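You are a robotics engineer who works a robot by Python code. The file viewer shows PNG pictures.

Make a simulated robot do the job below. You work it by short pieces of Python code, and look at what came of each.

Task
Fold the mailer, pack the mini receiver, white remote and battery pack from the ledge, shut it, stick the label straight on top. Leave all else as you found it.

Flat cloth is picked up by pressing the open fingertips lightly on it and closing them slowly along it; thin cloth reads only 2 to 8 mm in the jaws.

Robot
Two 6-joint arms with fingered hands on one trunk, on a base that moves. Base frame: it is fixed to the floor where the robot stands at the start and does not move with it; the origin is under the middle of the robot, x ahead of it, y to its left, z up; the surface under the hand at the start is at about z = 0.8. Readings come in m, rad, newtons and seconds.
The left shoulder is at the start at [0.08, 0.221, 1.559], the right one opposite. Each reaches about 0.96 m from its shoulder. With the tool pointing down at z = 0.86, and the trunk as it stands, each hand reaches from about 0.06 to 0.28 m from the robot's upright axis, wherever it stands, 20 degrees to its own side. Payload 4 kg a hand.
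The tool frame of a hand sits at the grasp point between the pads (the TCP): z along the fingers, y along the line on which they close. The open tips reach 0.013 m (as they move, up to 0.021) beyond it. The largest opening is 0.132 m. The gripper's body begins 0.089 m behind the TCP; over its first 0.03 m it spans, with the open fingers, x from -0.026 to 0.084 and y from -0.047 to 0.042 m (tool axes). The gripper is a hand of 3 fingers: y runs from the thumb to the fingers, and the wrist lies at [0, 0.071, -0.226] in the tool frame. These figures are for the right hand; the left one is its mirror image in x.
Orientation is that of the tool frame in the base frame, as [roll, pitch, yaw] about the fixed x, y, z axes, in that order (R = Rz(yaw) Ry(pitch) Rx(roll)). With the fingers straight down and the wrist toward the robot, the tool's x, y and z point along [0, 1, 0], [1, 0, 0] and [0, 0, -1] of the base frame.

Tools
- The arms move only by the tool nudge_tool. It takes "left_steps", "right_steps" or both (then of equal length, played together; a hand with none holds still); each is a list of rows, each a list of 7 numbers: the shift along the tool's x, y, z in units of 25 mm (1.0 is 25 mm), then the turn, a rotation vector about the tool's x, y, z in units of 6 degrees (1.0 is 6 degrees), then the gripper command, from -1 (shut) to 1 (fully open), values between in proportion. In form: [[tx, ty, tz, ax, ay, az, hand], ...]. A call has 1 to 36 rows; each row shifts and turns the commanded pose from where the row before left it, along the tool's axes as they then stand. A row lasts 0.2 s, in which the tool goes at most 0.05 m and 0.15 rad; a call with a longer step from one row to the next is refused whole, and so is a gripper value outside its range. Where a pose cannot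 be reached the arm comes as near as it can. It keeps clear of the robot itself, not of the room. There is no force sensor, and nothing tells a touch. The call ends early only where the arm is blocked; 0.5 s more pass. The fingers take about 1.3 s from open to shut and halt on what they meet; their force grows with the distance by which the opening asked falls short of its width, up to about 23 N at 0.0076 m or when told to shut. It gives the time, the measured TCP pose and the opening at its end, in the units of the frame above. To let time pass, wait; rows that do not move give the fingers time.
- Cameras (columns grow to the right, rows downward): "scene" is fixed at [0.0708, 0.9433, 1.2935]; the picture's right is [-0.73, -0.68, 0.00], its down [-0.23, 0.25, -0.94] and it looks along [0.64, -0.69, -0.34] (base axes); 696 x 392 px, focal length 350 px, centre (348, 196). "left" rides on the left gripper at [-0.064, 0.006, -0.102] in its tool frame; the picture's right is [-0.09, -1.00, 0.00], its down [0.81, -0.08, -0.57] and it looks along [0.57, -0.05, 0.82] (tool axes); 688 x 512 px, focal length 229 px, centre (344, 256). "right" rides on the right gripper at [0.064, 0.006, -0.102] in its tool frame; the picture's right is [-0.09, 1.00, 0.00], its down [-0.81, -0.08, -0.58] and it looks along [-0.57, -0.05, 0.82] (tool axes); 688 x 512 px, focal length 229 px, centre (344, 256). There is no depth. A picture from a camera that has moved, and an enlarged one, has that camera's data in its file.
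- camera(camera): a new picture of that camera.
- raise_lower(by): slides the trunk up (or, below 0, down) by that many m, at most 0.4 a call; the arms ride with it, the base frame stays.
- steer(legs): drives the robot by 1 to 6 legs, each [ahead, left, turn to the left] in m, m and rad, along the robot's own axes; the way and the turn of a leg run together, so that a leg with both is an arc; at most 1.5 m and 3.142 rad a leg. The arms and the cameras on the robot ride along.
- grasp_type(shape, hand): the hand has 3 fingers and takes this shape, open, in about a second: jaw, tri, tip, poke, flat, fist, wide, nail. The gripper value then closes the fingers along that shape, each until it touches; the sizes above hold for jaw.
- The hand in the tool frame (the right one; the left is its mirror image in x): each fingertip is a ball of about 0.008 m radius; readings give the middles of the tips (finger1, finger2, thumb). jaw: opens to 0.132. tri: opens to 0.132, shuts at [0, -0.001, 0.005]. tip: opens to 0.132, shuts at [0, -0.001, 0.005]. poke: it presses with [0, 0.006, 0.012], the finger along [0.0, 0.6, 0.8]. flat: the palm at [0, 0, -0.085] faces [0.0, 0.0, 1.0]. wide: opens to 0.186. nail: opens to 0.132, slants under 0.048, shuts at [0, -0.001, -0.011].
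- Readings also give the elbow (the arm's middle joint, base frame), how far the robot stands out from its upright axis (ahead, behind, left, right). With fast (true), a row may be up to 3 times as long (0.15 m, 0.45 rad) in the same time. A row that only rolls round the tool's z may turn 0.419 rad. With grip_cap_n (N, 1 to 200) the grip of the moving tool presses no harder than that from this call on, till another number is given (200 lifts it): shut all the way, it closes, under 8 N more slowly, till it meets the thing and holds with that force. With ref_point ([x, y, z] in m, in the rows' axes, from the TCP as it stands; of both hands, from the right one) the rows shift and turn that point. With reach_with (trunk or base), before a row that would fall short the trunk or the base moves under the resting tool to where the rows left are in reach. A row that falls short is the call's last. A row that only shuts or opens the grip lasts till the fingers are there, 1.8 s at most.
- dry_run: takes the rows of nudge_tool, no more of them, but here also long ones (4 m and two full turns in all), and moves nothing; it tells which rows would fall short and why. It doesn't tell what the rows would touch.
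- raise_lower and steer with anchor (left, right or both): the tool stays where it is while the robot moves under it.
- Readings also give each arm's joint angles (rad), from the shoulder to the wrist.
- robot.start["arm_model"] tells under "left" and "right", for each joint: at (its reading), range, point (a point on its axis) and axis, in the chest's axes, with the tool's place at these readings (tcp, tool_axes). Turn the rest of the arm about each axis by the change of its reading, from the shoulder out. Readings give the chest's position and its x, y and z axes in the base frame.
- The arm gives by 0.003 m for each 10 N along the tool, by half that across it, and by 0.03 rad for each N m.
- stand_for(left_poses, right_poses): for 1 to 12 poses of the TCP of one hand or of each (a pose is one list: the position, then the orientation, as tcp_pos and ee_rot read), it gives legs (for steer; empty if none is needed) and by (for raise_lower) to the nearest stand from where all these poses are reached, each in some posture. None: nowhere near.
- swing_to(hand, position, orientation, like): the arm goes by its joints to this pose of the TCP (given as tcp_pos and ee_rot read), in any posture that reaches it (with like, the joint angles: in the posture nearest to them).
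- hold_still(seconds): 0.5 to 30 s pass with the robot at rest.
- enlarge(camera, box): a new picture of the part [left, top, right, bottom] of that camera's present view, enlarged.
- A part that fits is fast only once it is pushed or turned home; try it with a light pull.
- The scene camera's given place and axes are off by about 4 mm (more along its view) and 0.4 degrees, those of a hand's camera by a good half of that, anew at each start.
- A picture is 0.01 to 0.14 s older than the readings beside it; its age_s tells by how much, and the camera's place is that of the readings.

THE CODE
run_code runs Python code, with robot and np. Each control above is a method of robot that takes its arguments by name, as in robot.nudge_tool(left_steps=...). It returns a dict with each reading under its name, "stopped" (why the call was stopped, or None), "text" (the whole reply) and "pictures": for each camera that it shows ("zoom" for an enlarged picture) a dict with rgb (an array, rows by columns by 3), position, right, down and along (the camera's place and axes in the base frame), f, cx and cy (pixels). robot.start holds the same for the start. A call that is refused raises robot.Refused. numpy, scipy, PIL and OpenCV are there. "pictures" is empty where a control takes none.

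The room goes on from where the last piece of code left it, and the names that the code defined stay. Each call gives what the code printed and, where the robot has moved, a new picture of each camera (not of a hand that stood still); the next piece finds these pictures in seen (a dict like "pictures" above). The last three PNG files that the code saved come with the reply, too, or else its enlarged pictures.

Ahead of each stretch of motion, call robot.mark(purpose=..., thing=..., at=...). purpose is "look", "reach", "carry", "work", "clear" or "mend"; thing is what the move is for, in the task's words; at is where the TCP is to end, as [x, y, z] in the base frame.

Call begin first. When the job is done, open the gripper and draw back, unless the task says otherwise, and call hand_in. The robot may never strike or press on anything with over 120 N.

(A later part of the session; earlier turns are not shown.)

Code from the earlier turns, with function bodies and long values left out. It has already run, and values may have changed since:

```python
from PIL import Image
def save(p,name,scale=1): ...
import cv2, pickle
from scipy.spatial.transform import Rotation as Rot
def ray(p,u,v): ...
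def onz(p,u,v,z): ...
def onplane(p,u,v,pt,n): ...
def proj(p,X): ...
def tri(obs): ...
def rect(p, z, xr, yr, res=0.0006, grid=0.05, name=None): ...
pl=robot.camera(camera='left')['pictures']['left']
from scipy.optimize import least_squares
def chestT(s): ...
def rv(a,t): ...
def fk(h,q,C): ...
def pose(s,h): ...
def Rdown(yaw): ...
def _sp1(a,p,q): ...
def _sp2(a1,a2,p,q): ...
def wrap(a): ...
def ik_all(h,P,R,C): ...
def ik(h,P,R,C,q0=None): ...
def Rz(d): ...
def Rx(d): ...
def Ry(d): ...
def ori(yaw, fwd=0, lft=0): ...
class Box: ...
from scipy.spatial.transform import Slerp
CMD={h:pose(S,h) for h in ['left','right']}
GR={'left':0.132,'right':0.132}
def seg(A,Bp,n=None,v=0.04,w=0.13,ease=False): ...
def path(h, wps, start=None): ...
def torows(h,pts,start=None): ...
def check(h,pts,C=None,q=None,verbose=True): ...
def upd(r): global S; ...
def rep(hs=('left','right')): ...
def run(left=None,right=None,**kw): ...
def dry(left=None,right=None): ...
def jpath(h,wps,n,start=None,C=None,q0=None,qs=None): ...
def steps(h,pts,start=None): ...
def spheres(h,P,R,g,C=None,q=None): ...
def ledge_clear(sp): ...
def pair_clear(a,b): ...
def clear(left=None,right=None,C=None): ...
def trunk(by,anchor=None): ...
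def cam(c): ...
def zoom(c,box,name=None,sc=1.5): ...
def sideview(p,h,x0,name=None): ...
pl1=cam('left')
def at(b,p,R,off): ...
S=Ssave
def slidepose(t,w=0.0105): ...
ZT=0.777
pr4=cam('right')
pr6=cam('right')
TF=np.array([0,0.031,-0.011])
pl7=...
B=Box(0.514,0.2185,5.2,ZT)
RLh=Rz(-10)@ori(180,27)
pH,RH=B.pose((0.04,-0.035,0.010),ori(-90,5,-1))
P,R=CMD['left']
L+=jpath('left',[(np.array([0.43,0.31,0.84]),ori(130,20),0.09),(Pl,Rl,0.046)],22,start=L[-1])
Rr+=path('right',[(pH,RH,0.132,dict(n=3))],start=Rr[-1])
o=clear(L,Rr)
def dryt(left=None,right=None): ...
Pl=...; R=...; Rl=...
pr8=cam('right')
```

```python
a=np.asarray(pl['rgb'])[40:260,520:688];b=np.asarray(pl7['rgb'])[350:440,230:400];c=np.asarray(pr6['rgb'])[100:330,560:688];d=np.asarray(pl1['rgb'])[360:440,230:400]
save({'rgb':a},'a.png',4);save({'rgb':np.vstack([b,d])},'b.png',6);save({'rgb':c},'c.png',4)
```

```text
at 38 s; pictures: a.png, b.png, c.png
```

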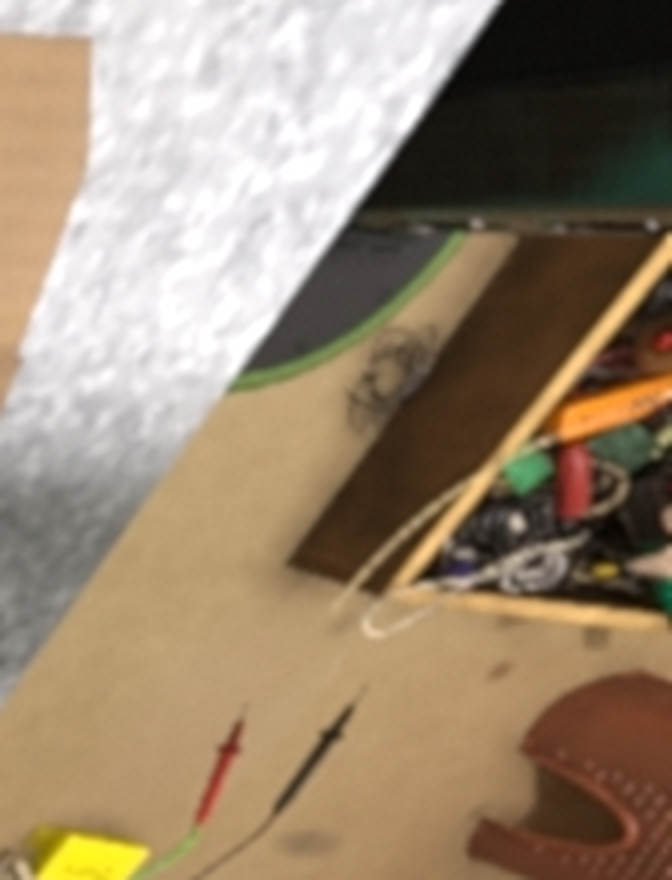

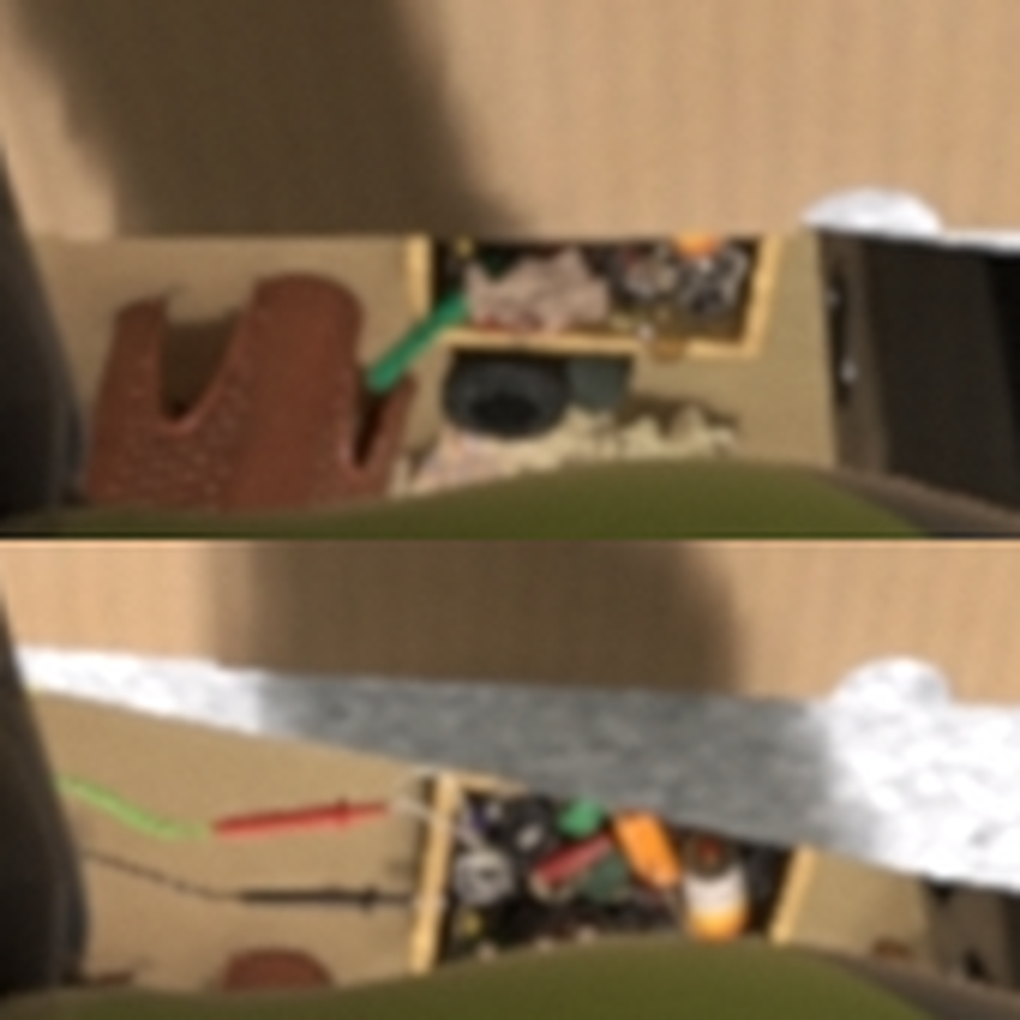

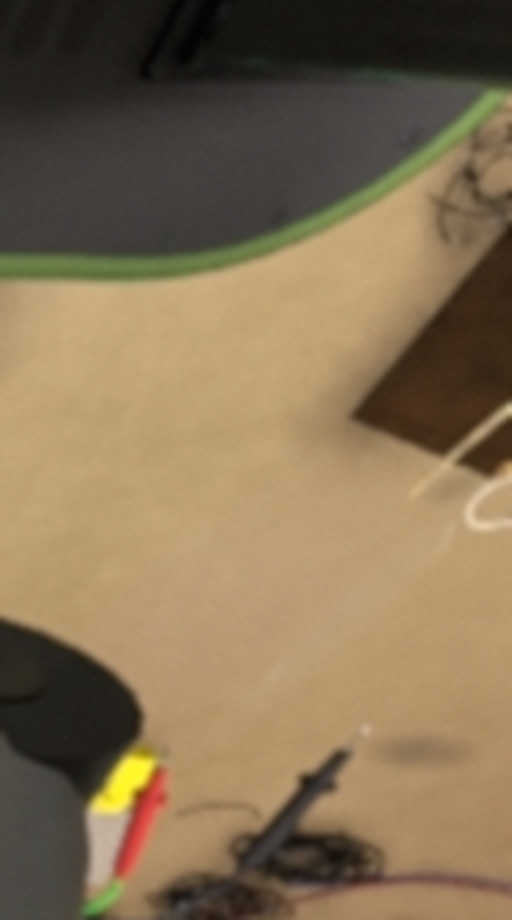

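```python
def Cat(x,y,z):
    C=chestT(S).copy();C[:3,3]=[x,y,z];return C
keys=[('hook0','left',at(B,(-0.166,0.098,-0.012),RLh,TF)),('hook1','left',at(B,(-0.05,0.098,0.055),RLh,TF))]
for h,s in [('left',1),('right',-1)]:
    keys+=[(h[0]+' ear',h,B.pose((0.11,s*0.18,0.01),ori(90*s,5,-15*s))),(h[0]+' earP1',h,B.pose((0.03,s*0.12,0.05),ori(90*s,55))),(h[0]+' side',h,B.pose((0,s*0.22,0.01),ori(90*s,5,-25*s))),(h[0]+' sideP',h,B.pose((0,s*0.12,0.03),ori(90*s,15))),(h[0]+' hold',h,B.pose((0.04,s*0.03,0.013),ori(90*s,5)))]
print(' '*14,' '.join('%8s'%k[0] for k in keys))
for x in [0,-0.04,-0.08]:
  for z in [1.34,1.30]:
    C=Cat(x,0.19,z);print('%5.2f %5.2f   '%(x,z),' '.join('%8.2f'%ik(h,*ps,C)[1] for n,h,ps in keys),ik('left',*keys[0][2],C)[0].round(2))
robot.mark(purpose='reach',thing='mailer',at=[float(x) for x in CMD['left'][0]])
r=robot.steer(legs=[[-0.04,0.19,0]],anchor='both');upd(r);print(r['stopped'],S['robot x, y, heading'],S['chest position']);rep()
```

```text
hook0    hook1    l ear  l earP1   l side  l sideP   l hold    r ear  r earP1   r side  r sideP   r hold
 0.00  1.34        0.51     0.28     0.34     0.63     0.12     0.48     0.52     0.28     0.71     0.13     0.45     0.51 [-0.64 -0.58  0.    2.06 -0.98 -0.62 -2.02]
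 0.00  1.30        0.38     0.21     0.27     0.51     0.08     0.39     0.43     0.29     0.60     0.08     0.37     0.42 [-0.64 -0.59  0.    2.19 -0.87 -0.69 -2.16]
-0.04  1.34        0.55     0.20     0.30     0.72     0.17     0.49     0.55     0.11     0.81     0.17     0.47     0.49 [-0.52 -0.49  0.    2.01 -0.83 -0.55 -2.21]
-0.04  1.30        0.43     0.15     0.32     0.60     0.12     0.40     0.46     0.21     0.70     0.12     0.38     0.45 [-0.52 -0.5   0.    2.13 -0.71 -0.63 -2.35]
-0.08  1.34        0.61     0.15     0.13     0.82     0.22     0.51     0.46    -0.06     0.88     0.22     0.49     0.32 [-0.43 -0.39  0.    1.95 -0.69 -0.52 -2.38]
-0.08  1.30        0.49     0.10     0.23     0.70     0.17     0.42     0.50     0.03     0.81     0.16     0.40     0.42 [-0.43 -0.4   0.    2.07 -0.58 -0.61 -2.51]
None [-0.0404, 0.1923, -0.0] [-0.038, 0.1928, 1.34]
left P [0.5136 0.2425 0.7918] err mm [ 0.2 -1.1  3.8] rot deg [-0.1 -0.1 -0. ] w 0.1313
right P [0.3382 0.1376 0.7943] err mm [ 0.6 -0.3  1. ] rot deg [-0.1  0.  -0.3] w 0.046
at 43 s; pictures: scene
```

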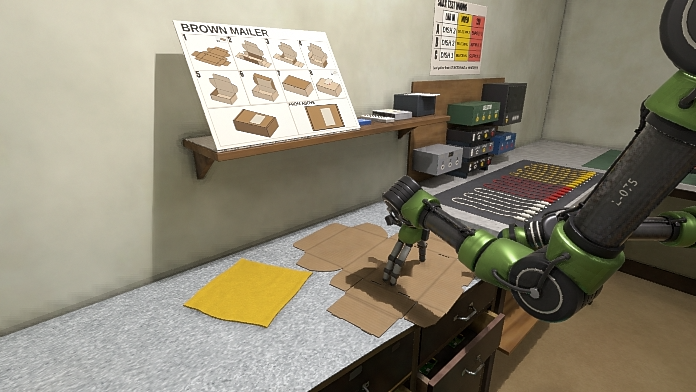

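```python
C=chestT(S)
for yz in [-20,-30,-40]:
  for tl in [27]:
    R=Rz(yz)@ori(180,tl);o=[]
    for p in [(-0.17,0.10,0.01),(-0.142,0.10,-0.014),(-0.125,0.10,0.04),(-0.085,0.10,0.062),(-0.05,0.10,0.055)]:
        P,Rw=at(B,p,R,TF);q,m=ik('left',P,Rw,C);o.append('%.2f(%.1f)'%(m,q[6]))
    print(yz,tl,o,ik('left',P,Rw,C)[0].round(2))
RLh=Rz(-35)@ori(180,27)
Pl,Rl=at(B,(-0.174,0.098,0.004),RLh,TF)
P,R=CMD['left']
L=path('left',[(P+[-0.004,0.004,0.025],R,0.132,dict(n=2))])
L+=jpath('left',[(np.array([0.43,0.31,0.83]),ori(120,20),0.09),(Pl,Rl,0.046)],20,start=L[-1])
Rr=jpath('right',[([0.45,0.06,0.88],ori(20,35),0.10),(pH+[0,-0.005,0.03],RH,0.132)],40,qs=[[-0.3,0.3,0,1.4,-0.2,-1.4,-0.3],[-0.2,0.45,0,1.2,0.7,-1.4,1.6]])
Rr+=path('right',[(pH,RH,0.132,dict(n=3))],start=Rr[-1])
check('left',L);check('right',Rr);o=clear(L,Rr);print(steps('left',L),steps('right',Rr));print(o[:,2].round(2));print(o[:,4].round(3));print(S['right_joint angles'])
print(dryt(L+[L[-1]]*(36-len(L)),Rr[:36]))
```

```text
-20 27 ['0.26(-2.7)', '0.14(-2.9)', '-0.01(-3.0)', '-0.13(-3.1)', '-0.08(3.1)'] [-0.22 -0.22  0.    2.01  0.05 -0.63  3.08]
-30 27 ['0.19(2.8)', '0.34(2.7)', '0.25(2.8)', '0.26(2.7)', '0.31(2.7)'] [-0.15 -0.21  0.    2.01  0.42 -0.69  2.69]
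-40 27 ['0.48(2.3)', '0.60(2.2)', '0.46(2.4)', '0.48(2.4)', '0.58(2.4)'] [-0.08 -0.19  0.    1.98  0.69 -0.82  2.4 ]
left rows 22 min margin 0.42 at 1 max dq 0.09 q end [-0.25 -0.53  0.    2.08  0.57 -0.46  2.52]
right rows 43 min margin -0.19 at 21 max dq 0.13 q end [-0.28  0.41  0.    1.27  0.65 -1.47  1.74]
clear ledgeL,ledgeR,pair,zL,zR [0.204 0.137 0.124 0.758 0.758] at [ 1 39  0 19  5]
(np.float64(0.015433300536374435), np.float64(0.07909216256564595)) (np.float64(0.017145854352785563), np.float64(0.20647339413335614))
[0.12 0.12 0.13 0.13 0.14 0.15 0.16 0.16 0.16 0.16 0.15 0.15 0.14 0.14 0.14 0.14 0.15 0.14 0.14 0.14 0.14 0.14 0.15 0.15 0.16 0.16 0.17 0.18 0.17 0.16 0.15
 0.14 0.14 0.13 0.13 0.14 0.14 0.14 0.15 0.15 0.15 0.14 0.14]
[0.766 0.764 0.762 0.76  0.759 0.758 0.76  0.764 0.769 0.774 0.775 0.778 0.782 0.786 0.791 0.797 0.803 0.81  0.817 0.824 0.832 0.84  0.845 0.848 0.849 0.848
 0.846 0.841 0.836 0.83  0.824 0.818 0.812 0.807 0.804 0.802 0.802 0.802 0.803 0.803 0.793 0.783 0.773]
[-0.756, -0.525, 0.0, 2.115, -0.841, -0.654, -2.201]
right hand would fall short: row 16, 17, 18, 19, 20, 21, 22, 23, 24, 25, 26, 27, 28, 29, 30, 31, 32, 33, 34, 35, 36 (row 16: joint 5 at its end (1 is at the shoulder); short by 0.008 m and 0.087 rad; another posture of the arm reaches the last pose; with reach_with the robot looks for a place from which the rows are in reach)
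at 43 s; pictures: scene
```

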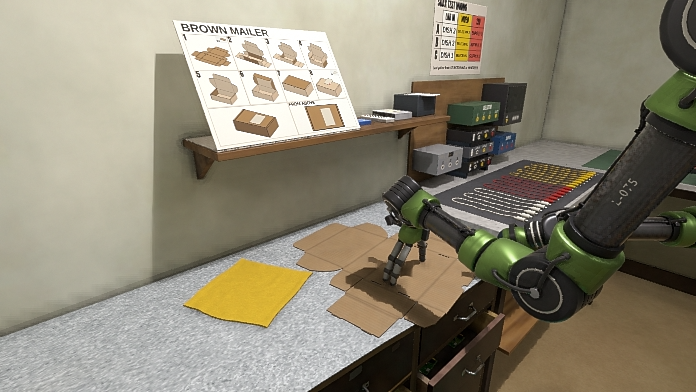

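```python
def jmove(h,P,R,g,qt=None,bump=(0,0,0),start=None,n=None,C=None,w=0.135,v=0.04):
    # joint blend to (P,R), with a sine-shaped offset, resampled by arc length
    cur=start or (*CMD[h],GR[h]);C=chestT(S) if C is None else C
    q0=ik(h,cur[0],cur[1],C,np.array(S[h+'_joint angles']))[0] if start is None else ik(h,cur[0],cur[1],C)[0]
    q1=ik(h,np.array(P,float),R,C,q0 if qt is None else np.array(qt))[0]
    ts=np.linspace(0,1,121);F=[]
    for t in ts:
        p,r,_=fk(h,q0+(q1-q0)*t,C);U,_,V=np.linalg.svd(r);F.append([p,U@V])
    e0=cur[0]-F[0][0];e1=np.array(P)-F[-1][0]
    for t,f in zip(ts,F): f[0]=f[0]+e0*(1-t)+e1*t+np.array(bump)*np.sin(np.pi*t)
    d=np.r_[0,np.cumsum([max(np.linalg.norm(F[i+1][0]-F[i][0])/v,Rot.from_matrix(F[i][1].T@F[i+1][1]).magnitude()/w) for i in range(120)])]
    if n is None: n=int(np.ceil(d[-1]))+2
    a=min(0.3,2/n);vm=1/(1-a);sl=Slerp(d,Rot.from_matrix([f[1] for f in F]));PP=np.array([f[0] for f in F]);out=[]
    for i in range(1,n+1):
        t=i/n;t=vm*t*t/(2*a) if t<a else (1-vm*(1-t)**2/(2*a) if t>1-a else vm*(t-a/2));s=min(t*d[-1],d[-1])
        out.append((np.array([np.interp(s,d,PP[:,k]) for k in range(3)]),sl(s).as_matrix(),cur[2]+((cur[2] if g is None else g)-cur[2])*t))
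    out[-1]=(np.array(P,float),R,out[-1][2]);return out
Rr=jmove('right',pH+[0,-0.005,0.03],RH,0.132,qt=[-0.28,0.41,0,1.27,0.65,-1.47,1.74],bump=(0,-0.02,0.0),w=0.145)
Rr+=path('right',[(pH,RH,0.132,dict(n=3))],start=Rr[-1])
check('right',Rr);o=clear(L,Rr);print(steps('right',Rr));print(o[:,2].round(2));print(o[:,4].round(3));print(np.array([p[0] for p in Rr[::3]]))
print(dryt(L+[L[-1]]*(min(36,len(Rr))-len(L)),Rr[:36]))
```

```text
right rows 41 min margin 0.46 at 37 max dq 0.13 q end [-0.28  0.41  0.    1.27  0.65 -1.47  1.74]
clear ledgeL,ledgeR,pair,zL,zR [ 0.204  0.137 -0.016  0.758  0.753] at [ 1 37 13 19  3]
(np.float64(0.014774206083208098), np.float64(0.14391785311515426))
[ 0.12  0.12  0.12  0.11  0.11  0.1   0.1   0.09  0.08  0.08  0.07  0.05  0.01 -0.02 -0.01  0.01  0.04  0.04  0.04  0.03  0.04  0.05  0.06  0.07  0.09  0.1
  0.1   0.11  0.11  0.12  0.12  0.13  0.14  0.14  0.14  0.15  0.15  0.15  0.15  0.14  0.14]
[0.765 0.76  0.755 0.753 0.753 0.755 0.759 0.765 0.772 0.773 0.773 0.773 0.774 0.774 0.774 0.774 0.773 0.772 0.771 0.769 0.768 0.766 0.764 0.762 0.76  0.758
 0.757 0.756 0.757 0.758 0.76  0.763 0.768 0.774 0.782 0.792 0.8   0.803 0.793 0.783 0.773]
[[0.3379 0.1405 0.7917]
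 [0.3445 0.1702 0.781 ]
 [0.3613 0.2009 0.7819]
 [0.3886 0.2248 0.7922]
 [0.4249 0.2381 0.8068]
 [0.4665 0.2395 0.8203]
 [0.5085 0.2302 0.8284]
 [0.5455 0.2136 0.8288]
 [0.5729 0.1948 0.8219]
 [0.5875 0.1791 0.811 ]
 [0.5883 0.1708 0.8017]
 [0.5768 0.1721 0.8014]
 [0.5589 0.1812 0.8149]
 [0.557  0.1856 0.797 ]]
every row is in reach
at 43 s; pictures: scene
```

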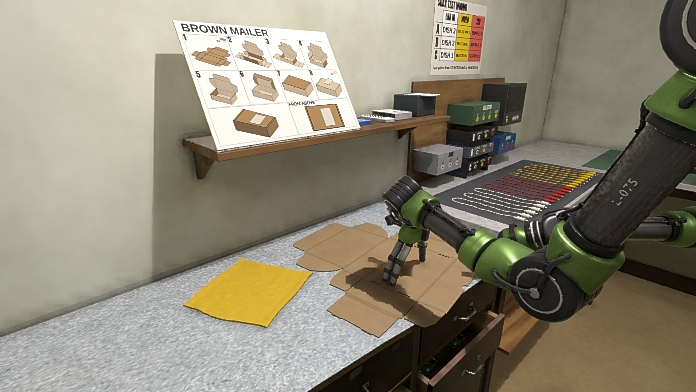

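```python
Rr=jmove('right',pH+[0,-0.005,0.035],RH,0.132,qt=[-0.28,0.41,0,1.27,0.65,-1.47,1.74],bump=(0,-0.075,0.065),w=0.145)
Rr+=path('right',[(pH,RH,0.132,dict(n=3))],start=Rr[-1])
m,_=check('right',Rr);o=clear(L,Rr);print(steps('right',Rr));print(o[:,4].round(3))
t=dryt(L+[L[-1]]*(min(36,len(Rr))-len(L)),Rr[:36]);print(t)
if m>0.05 and o[:,2].min()>0.02 and 'every row' in t:
    robot.mark(purpose='reach',thing='mailer front wall',at=[float(x) for x in Pl])
    upd(robot.grasp_type(shape='nail',hand='left'))
    run(L,Rr)
    pl8=cam('left');pr9=cam('right')
    Image.fromarray(np.vstack([rect(p,ZT,(0.30,0.64),(-0.1,0.5),res=0.0006) for p in (pl8,pr9)])).save('c.png')
```

```text
right rows 41 min margin 0.45 at 37 max dq 0.13 q end [-0.28  0.41  0.    1.27  0.65 -1.47  1.74]
clear ledgeL,ledgeR,pair,zL,zR [0.204 0.136 0.03  0.758 0.765] at [ 1 37 12 19  1]
(np.float64(0.0157394277041532), np.float64(0.14393844212659))
[0.766 0.765 0.766 0.769 0.774 0.782 0.79  0.801 0.813 0.817 0.822 0.826 0.829 0.833 0.835 0.837 0.838 0.839 0.838 0.837 0.835 0.833 0.829 0.826 0.822 0.818
 0.813 0.809 0.806 0.802 0.8   0.798 0.797 0.798 0.8   0.803 0.806 0.808 0.796 0.784 0.773]
every row is in reach
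left P [0.3598 0.2846 0.787 ] err mm [-0.3  0.5  1.7] rot deg [ 0.  -0.3 -0. ] w 0.0465
right P [0.559  0.187  0.7908] err mm [ 2.  -0.3  3.8] rot deg [ 0.2  0.  -0.2] w 0.132
at 55 s; pictures: scene, right, left, c.png
```

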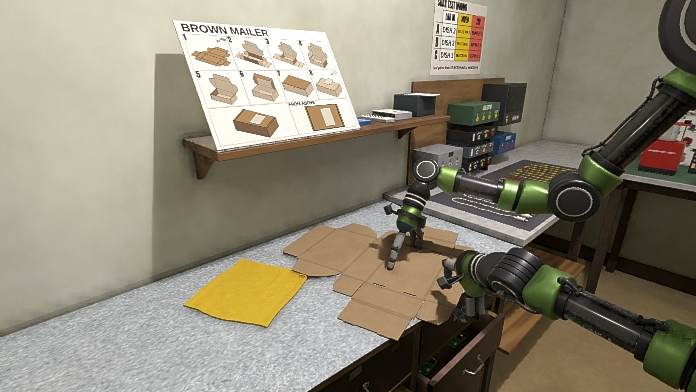

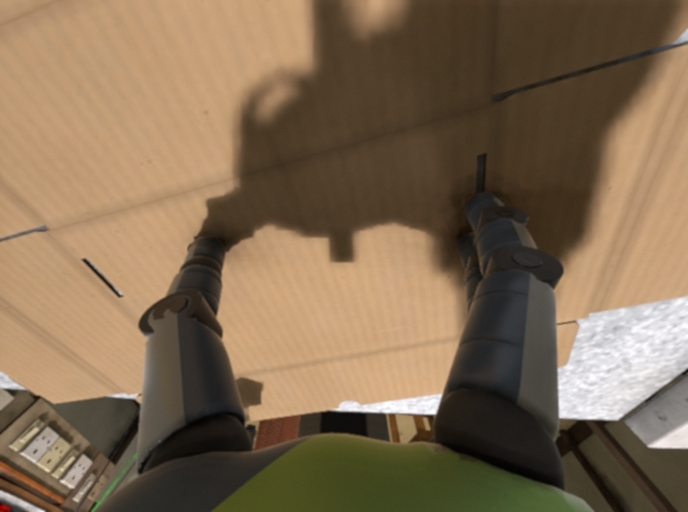

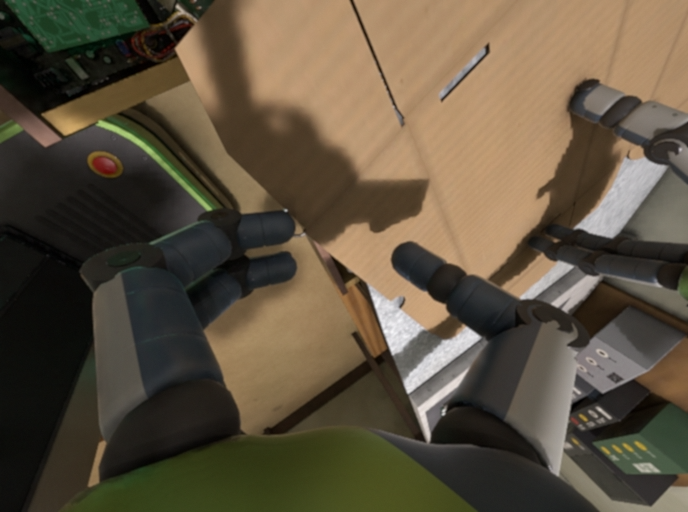

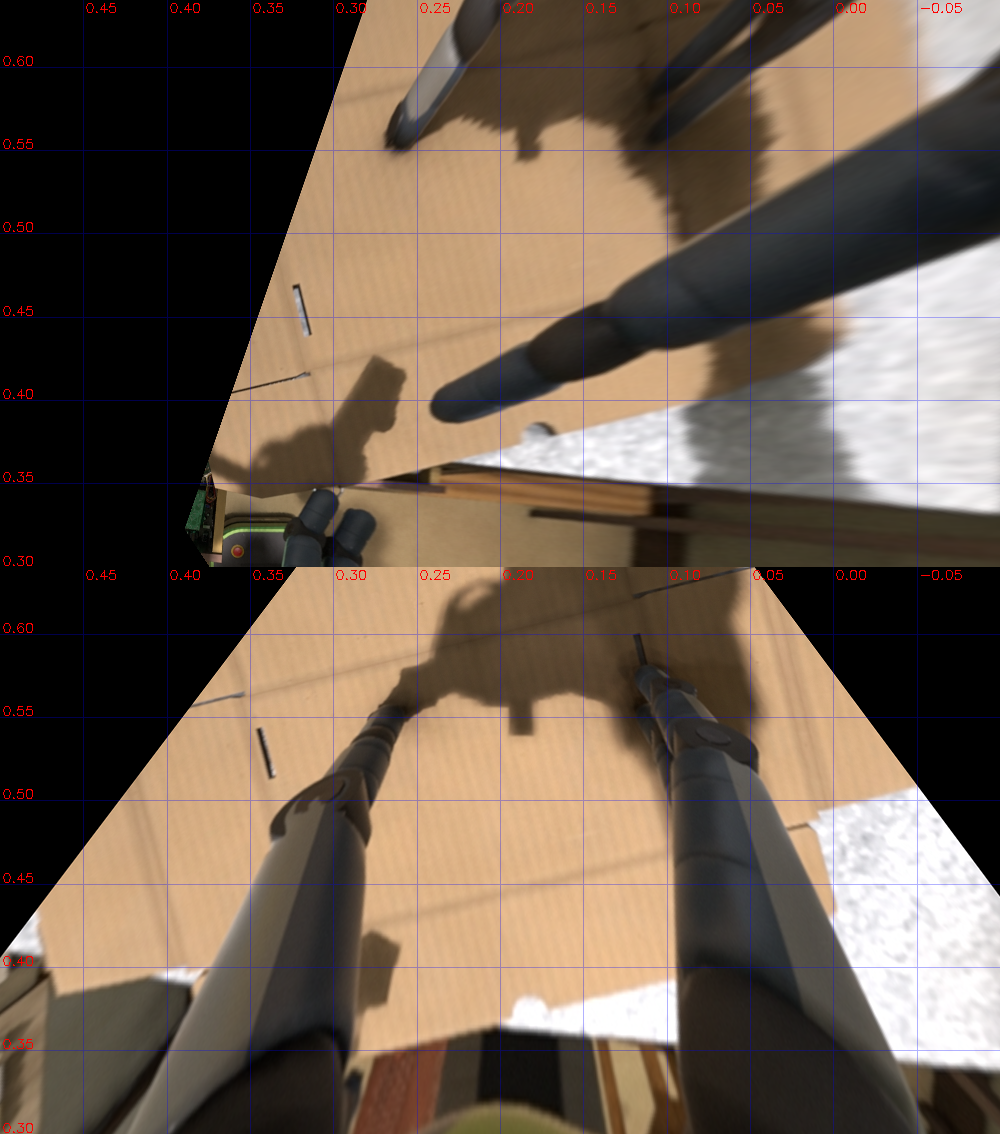

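```python
zoom('scene',[265,235,355,290],'a.png')
rect(zoom('scene',[170,200,500,380]),ZT,(0.30,1.0),(-0.2,0.75),res=0.0009,name='b.png')
```

```text
at 55 s; pictures: a.png, b.png
```

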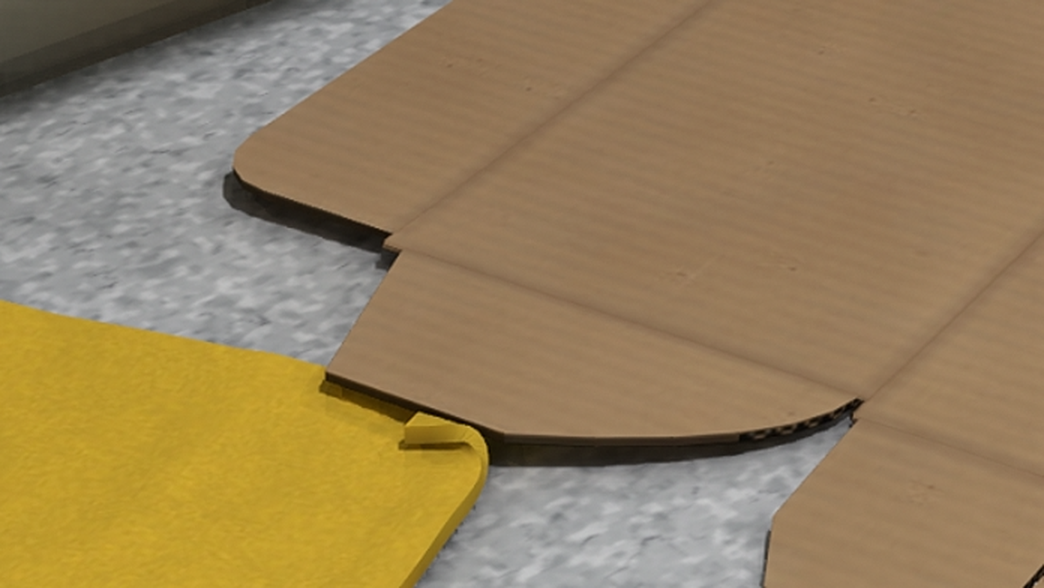

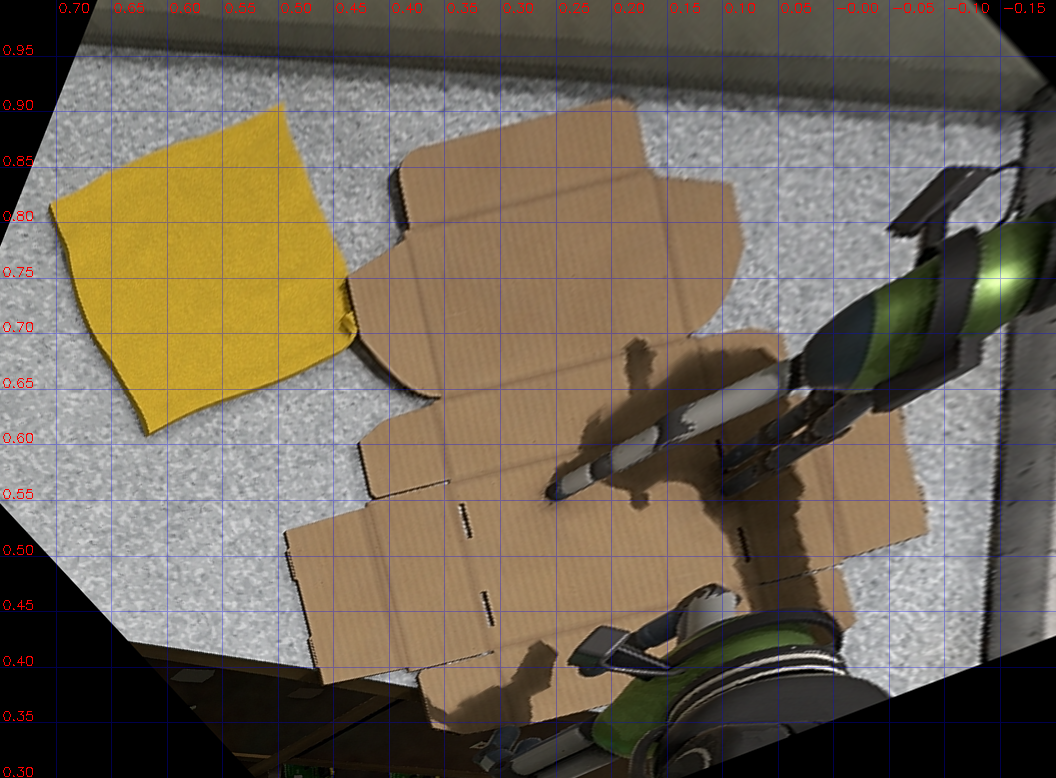

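```python
for h in ['left']: CMD[h]=(pose(S,h)[0],CMD[h][1])
B=Box(0.5195,0.217,14.0,ZT)
TF1=np.array([-0.012,0.031,-0.011])   # left hand's leading (camera side) fingertip
RLh=Rz(-38)@ori(180,27)
print(B.inv(CMD['left'][0]+CMD['left'][1]@TF1))
def fw(th,r=0.061,off=0.0095,v=0.106):
    t=np.radians(th);return (-0.0765-r*np.cos(t)-off*np.sin(t),v,-0.0015+r*np.sin(t)-off*np.cos(t))
L=path('left',[(*at(B,(-0.163,0.118,0.002),RLh,TF1),0.046,dict(n=2)),(*at(B,(-0.162,0.108,-0.014),RLh,TF1),0.046,dict(n=2)),(*at(B,(-0.140,0.106,-0.014),RLh,TF1),0.046,dict(n=2))]
   +[(*at(B,fw(th,0.063 if th<20 else 0.060),RLh,TF1),0.046,dict(n=1)) for th in range(5,91,7)]+[(*at(B,fw(90,0.06),RLh,TF1),0.046,dict(n=1))])
m,_=check('left',L);o=clear(L);t=dryt(L);print(t)
if m>0.05 and 'every row' in t:
    robot.mark(purpose='work',thing='mailer front wall',at=[float(x) for x in L[-1][0]])
    run(L);print(S['left_fingertips']);zoom('scene',[330,220,500,345],'a.png')
```

```text
[-0.1538  0.1355  0.0057]
left rows 20 min margin -0.12 at 7 max dq 6.20 q end [-0.28 -0.33  0.    2.11  0.21 -0.63  2.91]
clear ledgeL,ledgeR,pair,zL,zR [0.333 0.149 0.067 0.741 0.773] at [19  0 19  3  0]
left hand would fall short: row 2 (row 2: joint 6 at its end (1 is at the shoulder); short by 0.004 m and 0.017 rad; another posture of the arm reaches the last pose; with reach_with the robot looks for a place from which the rows are in reach)
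at 55 s; pictures: scene
```

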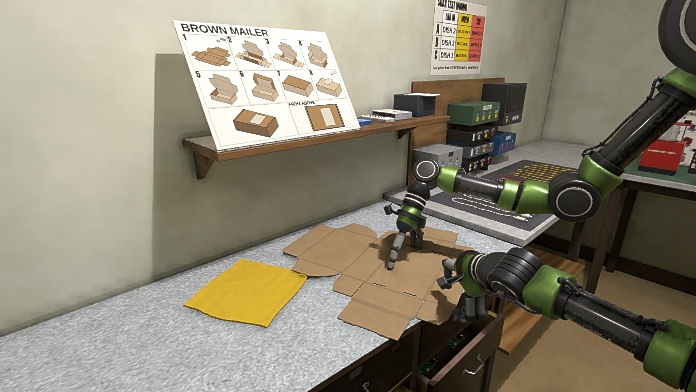

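```python
RLh=Rz(-46)@ori(180,27)
L=path('left',[(*at(B,(-0.163,0.120,0.002),RLh,TF1),0.046,dict(n=2)),(*at(B,(-0.162,0.108,-0.014),RLh,TF1),0.046,dict(n=2)),(*at(B,(-0.140,0.107,-0.014),RLh,TF1),0.046,dict(n=2))]
   +[(*at(B,fw(th,0.063 if th<20 else 0.060),RLh,TF1),0.046,dict(n=1)) for th in range(5,91,7)]+[(*at(B,fw(90,0.06),RLh,TF1),0.046,dict(n=1))])
m,_=check('left',L);o=clear(L);t=dryt(L);print(t)
if m>0.05 and 'every row' in t:
    robot.mark(purpose='work',thing='mailer front wall',at=[float(x) for x in L[-1][0]])
    run(L);print(S['left_fingertips']);zoom('scene',[330,220,500,345],'a.png')
```

```text
left rows 20 min margin 0.36 at 3 max dq 0.05 q end [-0.21 -0.32  0.    2.11  0.5  -0.7   2.6 ]
clear ledgeL,ledgeR,pair,zL,zR [0.333 0.149 0.071 0.741 0.773] at [19  0 19  3  0]
every row is in reach
left P [0.4317 0.274  0.8397] err mm [-0.   2.4 -0.1] rot deg [-0.2  0.1  0. ] w 0.046
[[-0.0117, 0.0305, -0.0106], [0.0122, 0.0307, -0.0116], [-0.0001, -0.0318, -0.011]]
at 60 s; pictures: scene, right, left, a.png
```

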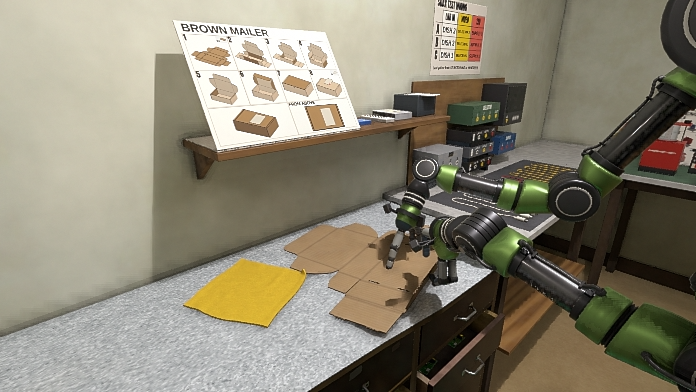

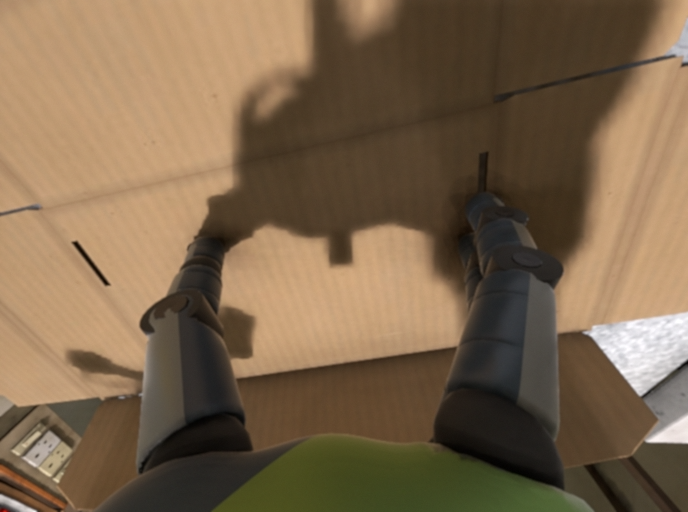

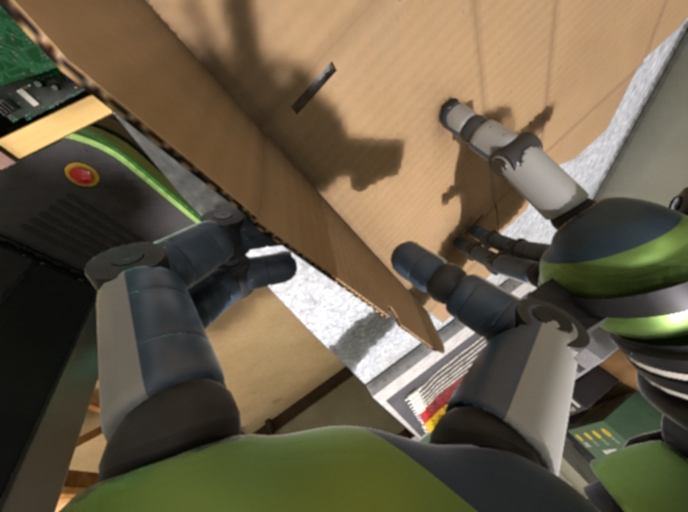

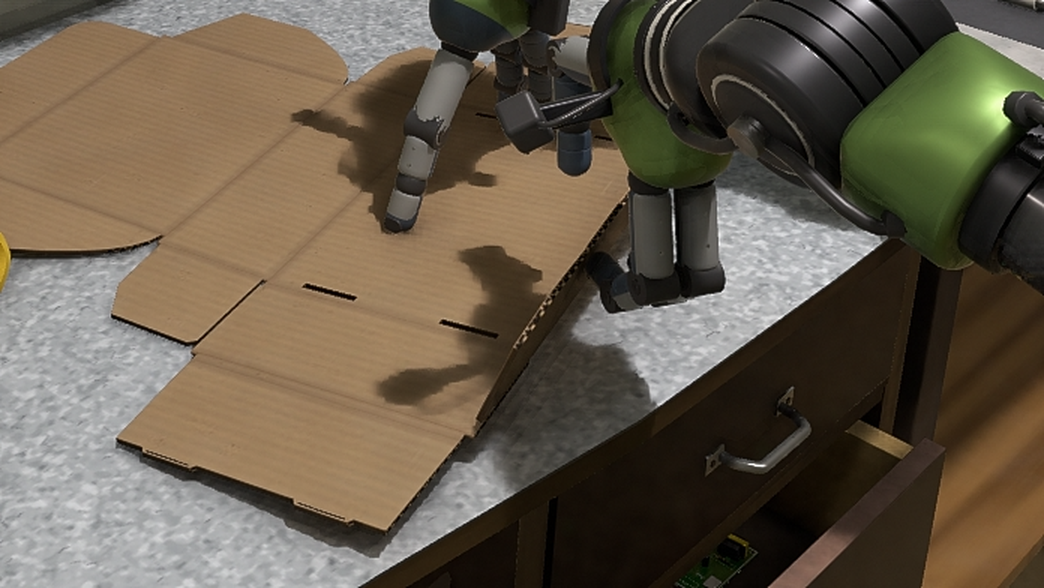

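```python
pl9=cam('left');pr10=cam('right');ps9=zoom('scene',[270,200,500,345])
def rectb(p,b,ur,vr,res=0.0004,w=0,grid=0.01,name=None):
    us=np.arange(ur[1],ur[0],-res);vs=np.arange(vr[1],vr[0],-res);U,V=np.meshgrid(us,vs,indexing='ij')
    X=np.stack([U,V,np.full_like(U,w)],-1)@b.R.T+b.o;uv=proj(p,X).astype('float32')
    im=np.ascontiguousarray(cv2.remap(np.asarray(p['rgb']).astype('uint8'),uv[...,0]-.5,uv[...,1]-.5,cv2.INTER_CUBIC));ov=im.copy()
    for k in range(int(np.ceil(ur[0]/grid)),int(ur[1]/grid)+1):
        r=int(round((ur[1]-k*grid)/res))
        if k%5==0: cv2.line(ov,(0,r),(im.shape[1],r),(0,0,255),1)
        for I in (im,ov): cv2.line(I,(0,r),(8,r),(255,0,0),1);(k%5==0) and cv2.putText(I,'%.2f'%(k*grid),(10,r+4),0,0.45,(255,0,0),1)
    for k in range(int(np.ceil(vr[0]/grid)),int(vr[1]/grid)+1):
        c=int(round((vr[1]-k*grid)/res))
        if k%5==0: cv2.line(ov,(c,0),(c,im.shape[0]),(0,0,255),1)
        for I in (im,ov): cv2.line(I,(c,0),(c,8),(255,0,0),1);(k%5==0) and cv2.putText(I,'%.2f'%(k*grid),(c-15,22),0,0.45,(255,0,0),1)
    im=cv2.addWeighted(im,0.75,ov,0.25,0)
    if name: Image.fromarray(im).save(name)
    return im
rectb(pl,Box(0.5735,0.3375,3.5,ZT),(-0.17,0.38),(-0.25,0.30),res=0.0005,name='a.png')
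rectb(pl1,Box(0.5715,0.341,3.5,ZT),(-0.17,0.19),(-0.30,0.30),res=0.0005,name='b.png')
rectb(pr4,Box(0.530,0.2235,4.6,ZT),(-0.17,0.19),(-0.30,0.05),res=0.0004,name='c.png')
```

```text
at 60 s; pictures: a.png, b.png, c.png
```

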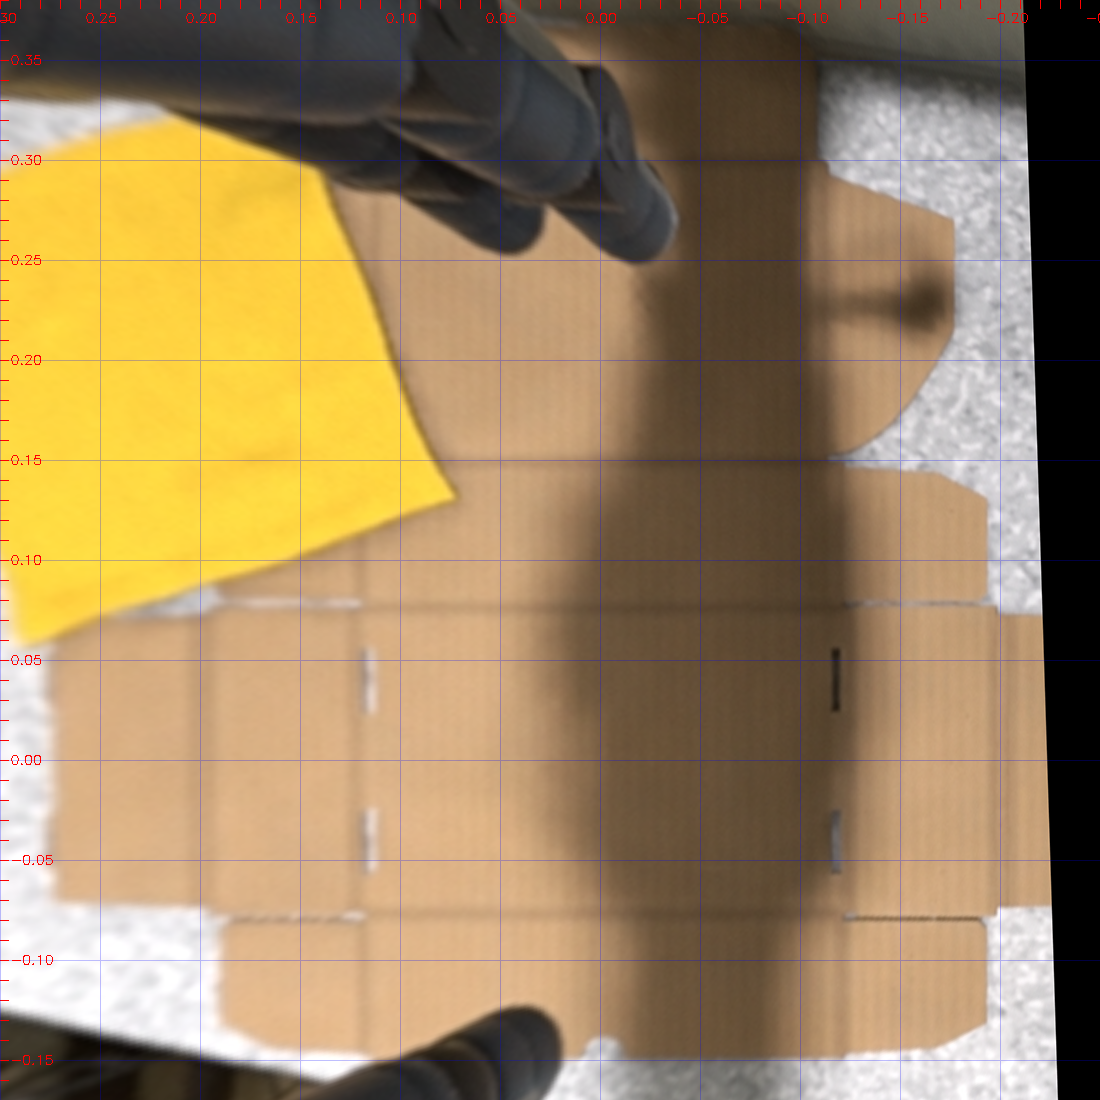

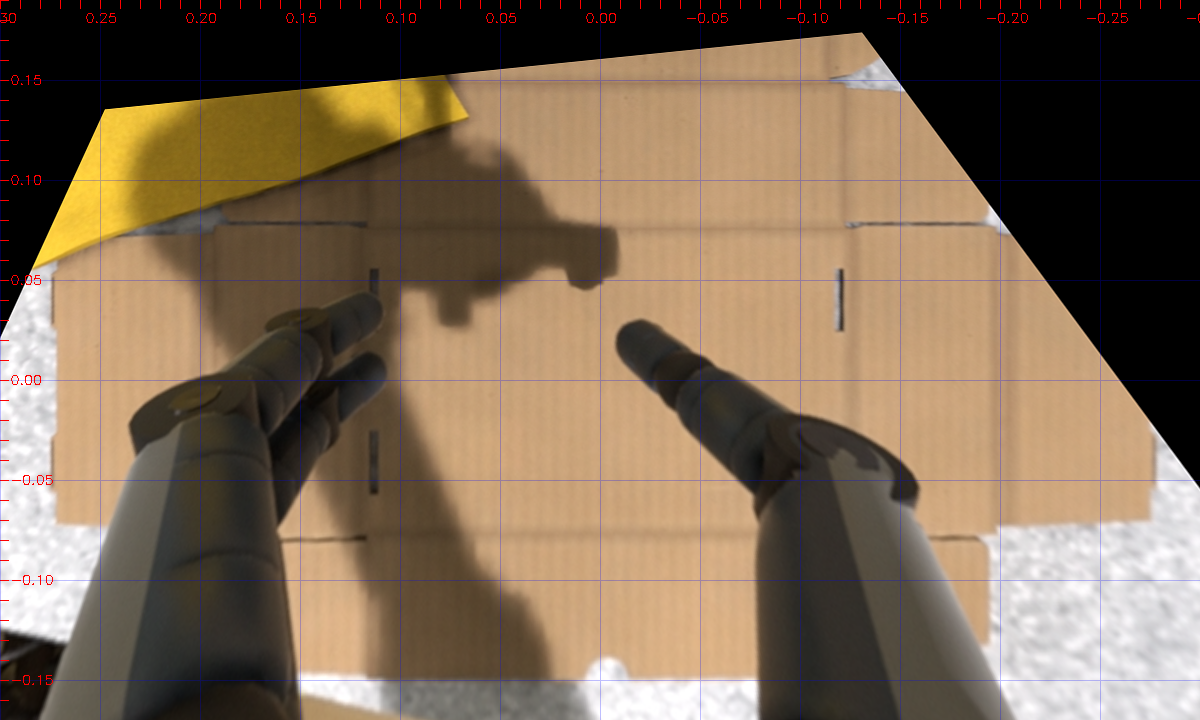

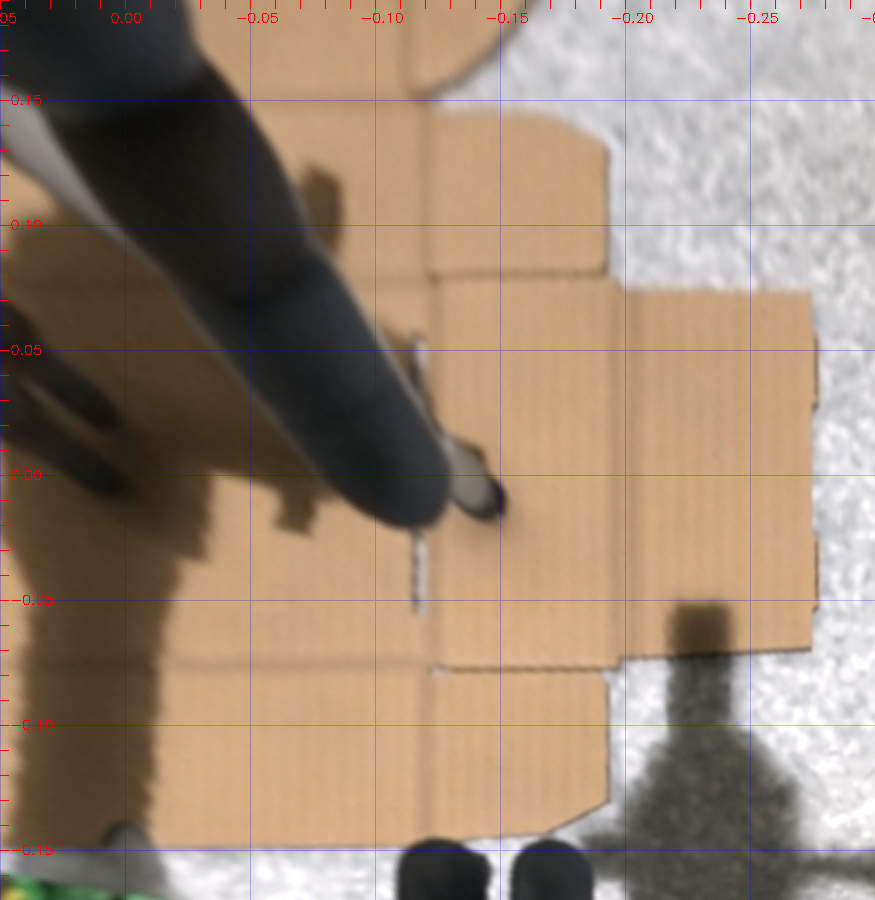

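```python
A_=0.0765;Bv=0.123;HW=0.073
PAN={}
def addp(n,par,hp,ax,poly): PAN[n]=dict(par=par,hp=np.array([*hp,0.]),ax=np.array([*ax,0.]),poly=np.array(poly,float))
addp('base',None,(0,0),(1,0),[(-A_,-Bv),(A_,-Bv),(A_,Bv),(-A_,Bv)])
addp('F','base',(-A_,0),(0,1),[(-A_,-.1195),(-A_,.1195),(-.1495,.1195),(-.1495,.0105),(-.139,0),(-.1495,-.0105),(-.1495,-.1195)])
addp('K','base',(A_,0),(0,-1),[(A_,-.1195),(A_,.1195),(.1495,.1195),(.1495,-.1195)])
addp('lid','K',(.1495,0),(0,-1),[(.1495,-.112),(.1495,.112),(.298,.112),(.298,-.112)])
addp('tuck','lid',(.298,0),(0,-1),[(.298,-.109),(.298,.109),(.348,.109),(.360,.103),(.365,.091),(.365,-.091),(.360,-.103),(.348,-.109)])
for s,n in ((1,'L'),(-1,'R')):
    m=lambda P:[(a,s*b) for a,b in P]
    ear=[(.079,.1195),(.079,.188),(.083,.192),(.1315,.192),(.1435,.168),(.147,.1195)]
    addp('eF'+n,'F',(0,s*.1195),(s,0),m([(-a,b) for a,b in ear]));addp('eK'+n,'K',(0,s*.1195),(s,0),m(ear))
    addp('d'+n,'lid',(0,s*.112),(s,0),m([(.151,.112),(.157,.132),(.172,.149),(.192,.164),(.213,.1765),(.270,.1765),(.293,.114),(.293,.112)]))
    addp('o'+n,'base',(0,s*Bv),(s,0),m([(-.077,Bv),(-.077,.196),(.077,.196),(.077,Bv)]))
    addp('s'+n,'o'+n,(0,s*.196),(s,0),m([(-.0735,.196),(-.0735,.203),(.0735,.203),(.0735,.196)]))
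    addp('i'+n,'s'+n,(0,s*.203),(s,0),m([(-.073,.203),(-.071,.274),(-.055,.274),(-.054,.277),(-.026,.277),(-.025,.274),(.025,.274),(.026,.277),(.054,.277),(.055,.274),(.071,.274),(.073,.203)]))
def frames(st):
    T={};T0=np.eye(4);T0[:3,:3]=Rz(st['ang'])@Ry(st.get('pitch',0))@Rx(st.get('roll',0));T0[:3,3]=[st['x'],st['y'],ZT-0.0015+st.get('z',0)];T['base']=T0
    for n,p in PAN.items():
        if p['par']:
            M=np.eye(4);M[:3,:3]=rv(p['ax'],np.radians(st.get(n,0)));M[:3,3]=p['hp']-M[:3,:3]@p['hp'];T[n]=T[p['par']]@M
    return T
def pt(st,n,u,v,w=0.0,T=None):
    T=T or frames(st);return (T[n]@np.array([u,v,w,1]))[:3]
SLOTS=[[(a,s*.1165) for a in (.025*k,.056*k)] for s in (1,-1) for k in (1,-1)]
def overlay(p,st,name=None,sc=1.5,col=(0,255,255)):
    im=np.array(Image.fromarray(np.asarray(p['rgb']).astype('uint8')).resize((int(p['rgb'].shape[1]*sc),int(p['rgb'].shape[0]*sc)),Image.LANCZOS));T=frames(st)
    def line(X,Y):
        Z=np.linspace(X,Y,12);ok=(Z-p['position'])@p['along']>0.02;uv=proj(p,Z[ok])*sc
        if len(uv)>1: cv2.polylines(im,[np.round((uv-0.5)*8).astype('int32')],False,col,1,cv2.LINE_AA,3)
    for n,q in PAN.items():
        X=[pt(st,n,a,b,0,T) for a,b in q['poly']]
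        for i in range(len(X)): line(X[i-1],X[i])
    for a,b in SLOTS: line(pt(st,'base',*a,0.0015,T),pt(st,'base',*b,0.0015,T))
    if name: Image.fromarray(im).save(name)
    return im
def fit(st,keys,obs,prior=0.01):
    # obs: (pic,scale,panel,(u,v[,w]) or ((u,v),(u,v)),(px,py))
    sc=np.array([0.001 if k in 'x y z'.split() else 1.0 for k in keys])
    def f(x):
        s=dict(st);s.update({k:st.get(k,0)+a*b for k,a,b in zip(keys,x,sc)});T=frames(s);r=[]
        for p,k,n,m,px in obs:
            o,d=ray(p,px[0]/k,px[1]/k)
            if np.ndim(m)==1: r+=list(np.cross(pt(s,n,*m,T=T)-o,d)*1000)
            else:
                a=pt(s,n,*m[0],T=T);b=pt(s,n,*m[1],T=T);nn=np.cross(b-a,d);r+=[0,0,(a-o)@nn/np.linalg.norm(nn)*1000]
        return np.r_[r,prior*x]
    so=least_squares(f,np.zeros(len(keys)));s=dict(st);s.update({k:st.get(k,0)+a*b for k,a,b in zip(keys,so.x,sc)})
    print({k:round(float(s[k]),4 if k in 'x y z'.split() else 1) for k in keys},'res mm',np.linalg.norm(so.fun[:3*len(obs)].reshape(-1,3),axis=1).round(1));return s
ST=dict(x=0.526,y=0.217,ang=11,F=85)
W=0.0015
obs=[(pr10,1,'base',(.056,.1165,W),(75,241)),(pr10,1,'base',(.025,.1165,W),(107,284)),(pr10,1,'base',(.056,-.1165,W),(484,153)),(pl9,1,'base',(-.025,.1165,W),(333,66)),(pl9,1,'base',(-.056,.1165,W),(297,110)),
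(pr10,1,'eFR',(-.1315,-.192),(658,418)),(pr10,1,'eFR',(-.1435,-.168),(641,445)),(pl9,1,'eFR',(-.1315,-.192),(443,352)),(pl9,1,'F',(-.139,0),(390,313)),(pr10,1,'F',((-A_,-.1),(-A_,.1)),(340,364)),(pr10,1,'eFL',(-.1315,.192),(59,483))]
ST=fit(ST,['x','y','ang','F','pitch','roll','z','eFR','eFL'],obs,prior=0.05)
overlay(pr10,ST,'a.png');overlay(pl9,ST,'b.png');overlay(ps9,ST,'c.png')
```

```text
{'x': 0.5276, 'y': 0.2189, 'ang': 11.3, 'F': 65.2, 'pitch': 4.6, 'roll': -0.1, 'z': 0.0061, 'eFR': -3.1, 'eFL': 4.5} res mm [0.9 1.9 3.1 1.4 1.3 2.  6.  6.1 3.2 0.5 2.7]
at 60 s; pictures: a.png, b.png, c.png
```

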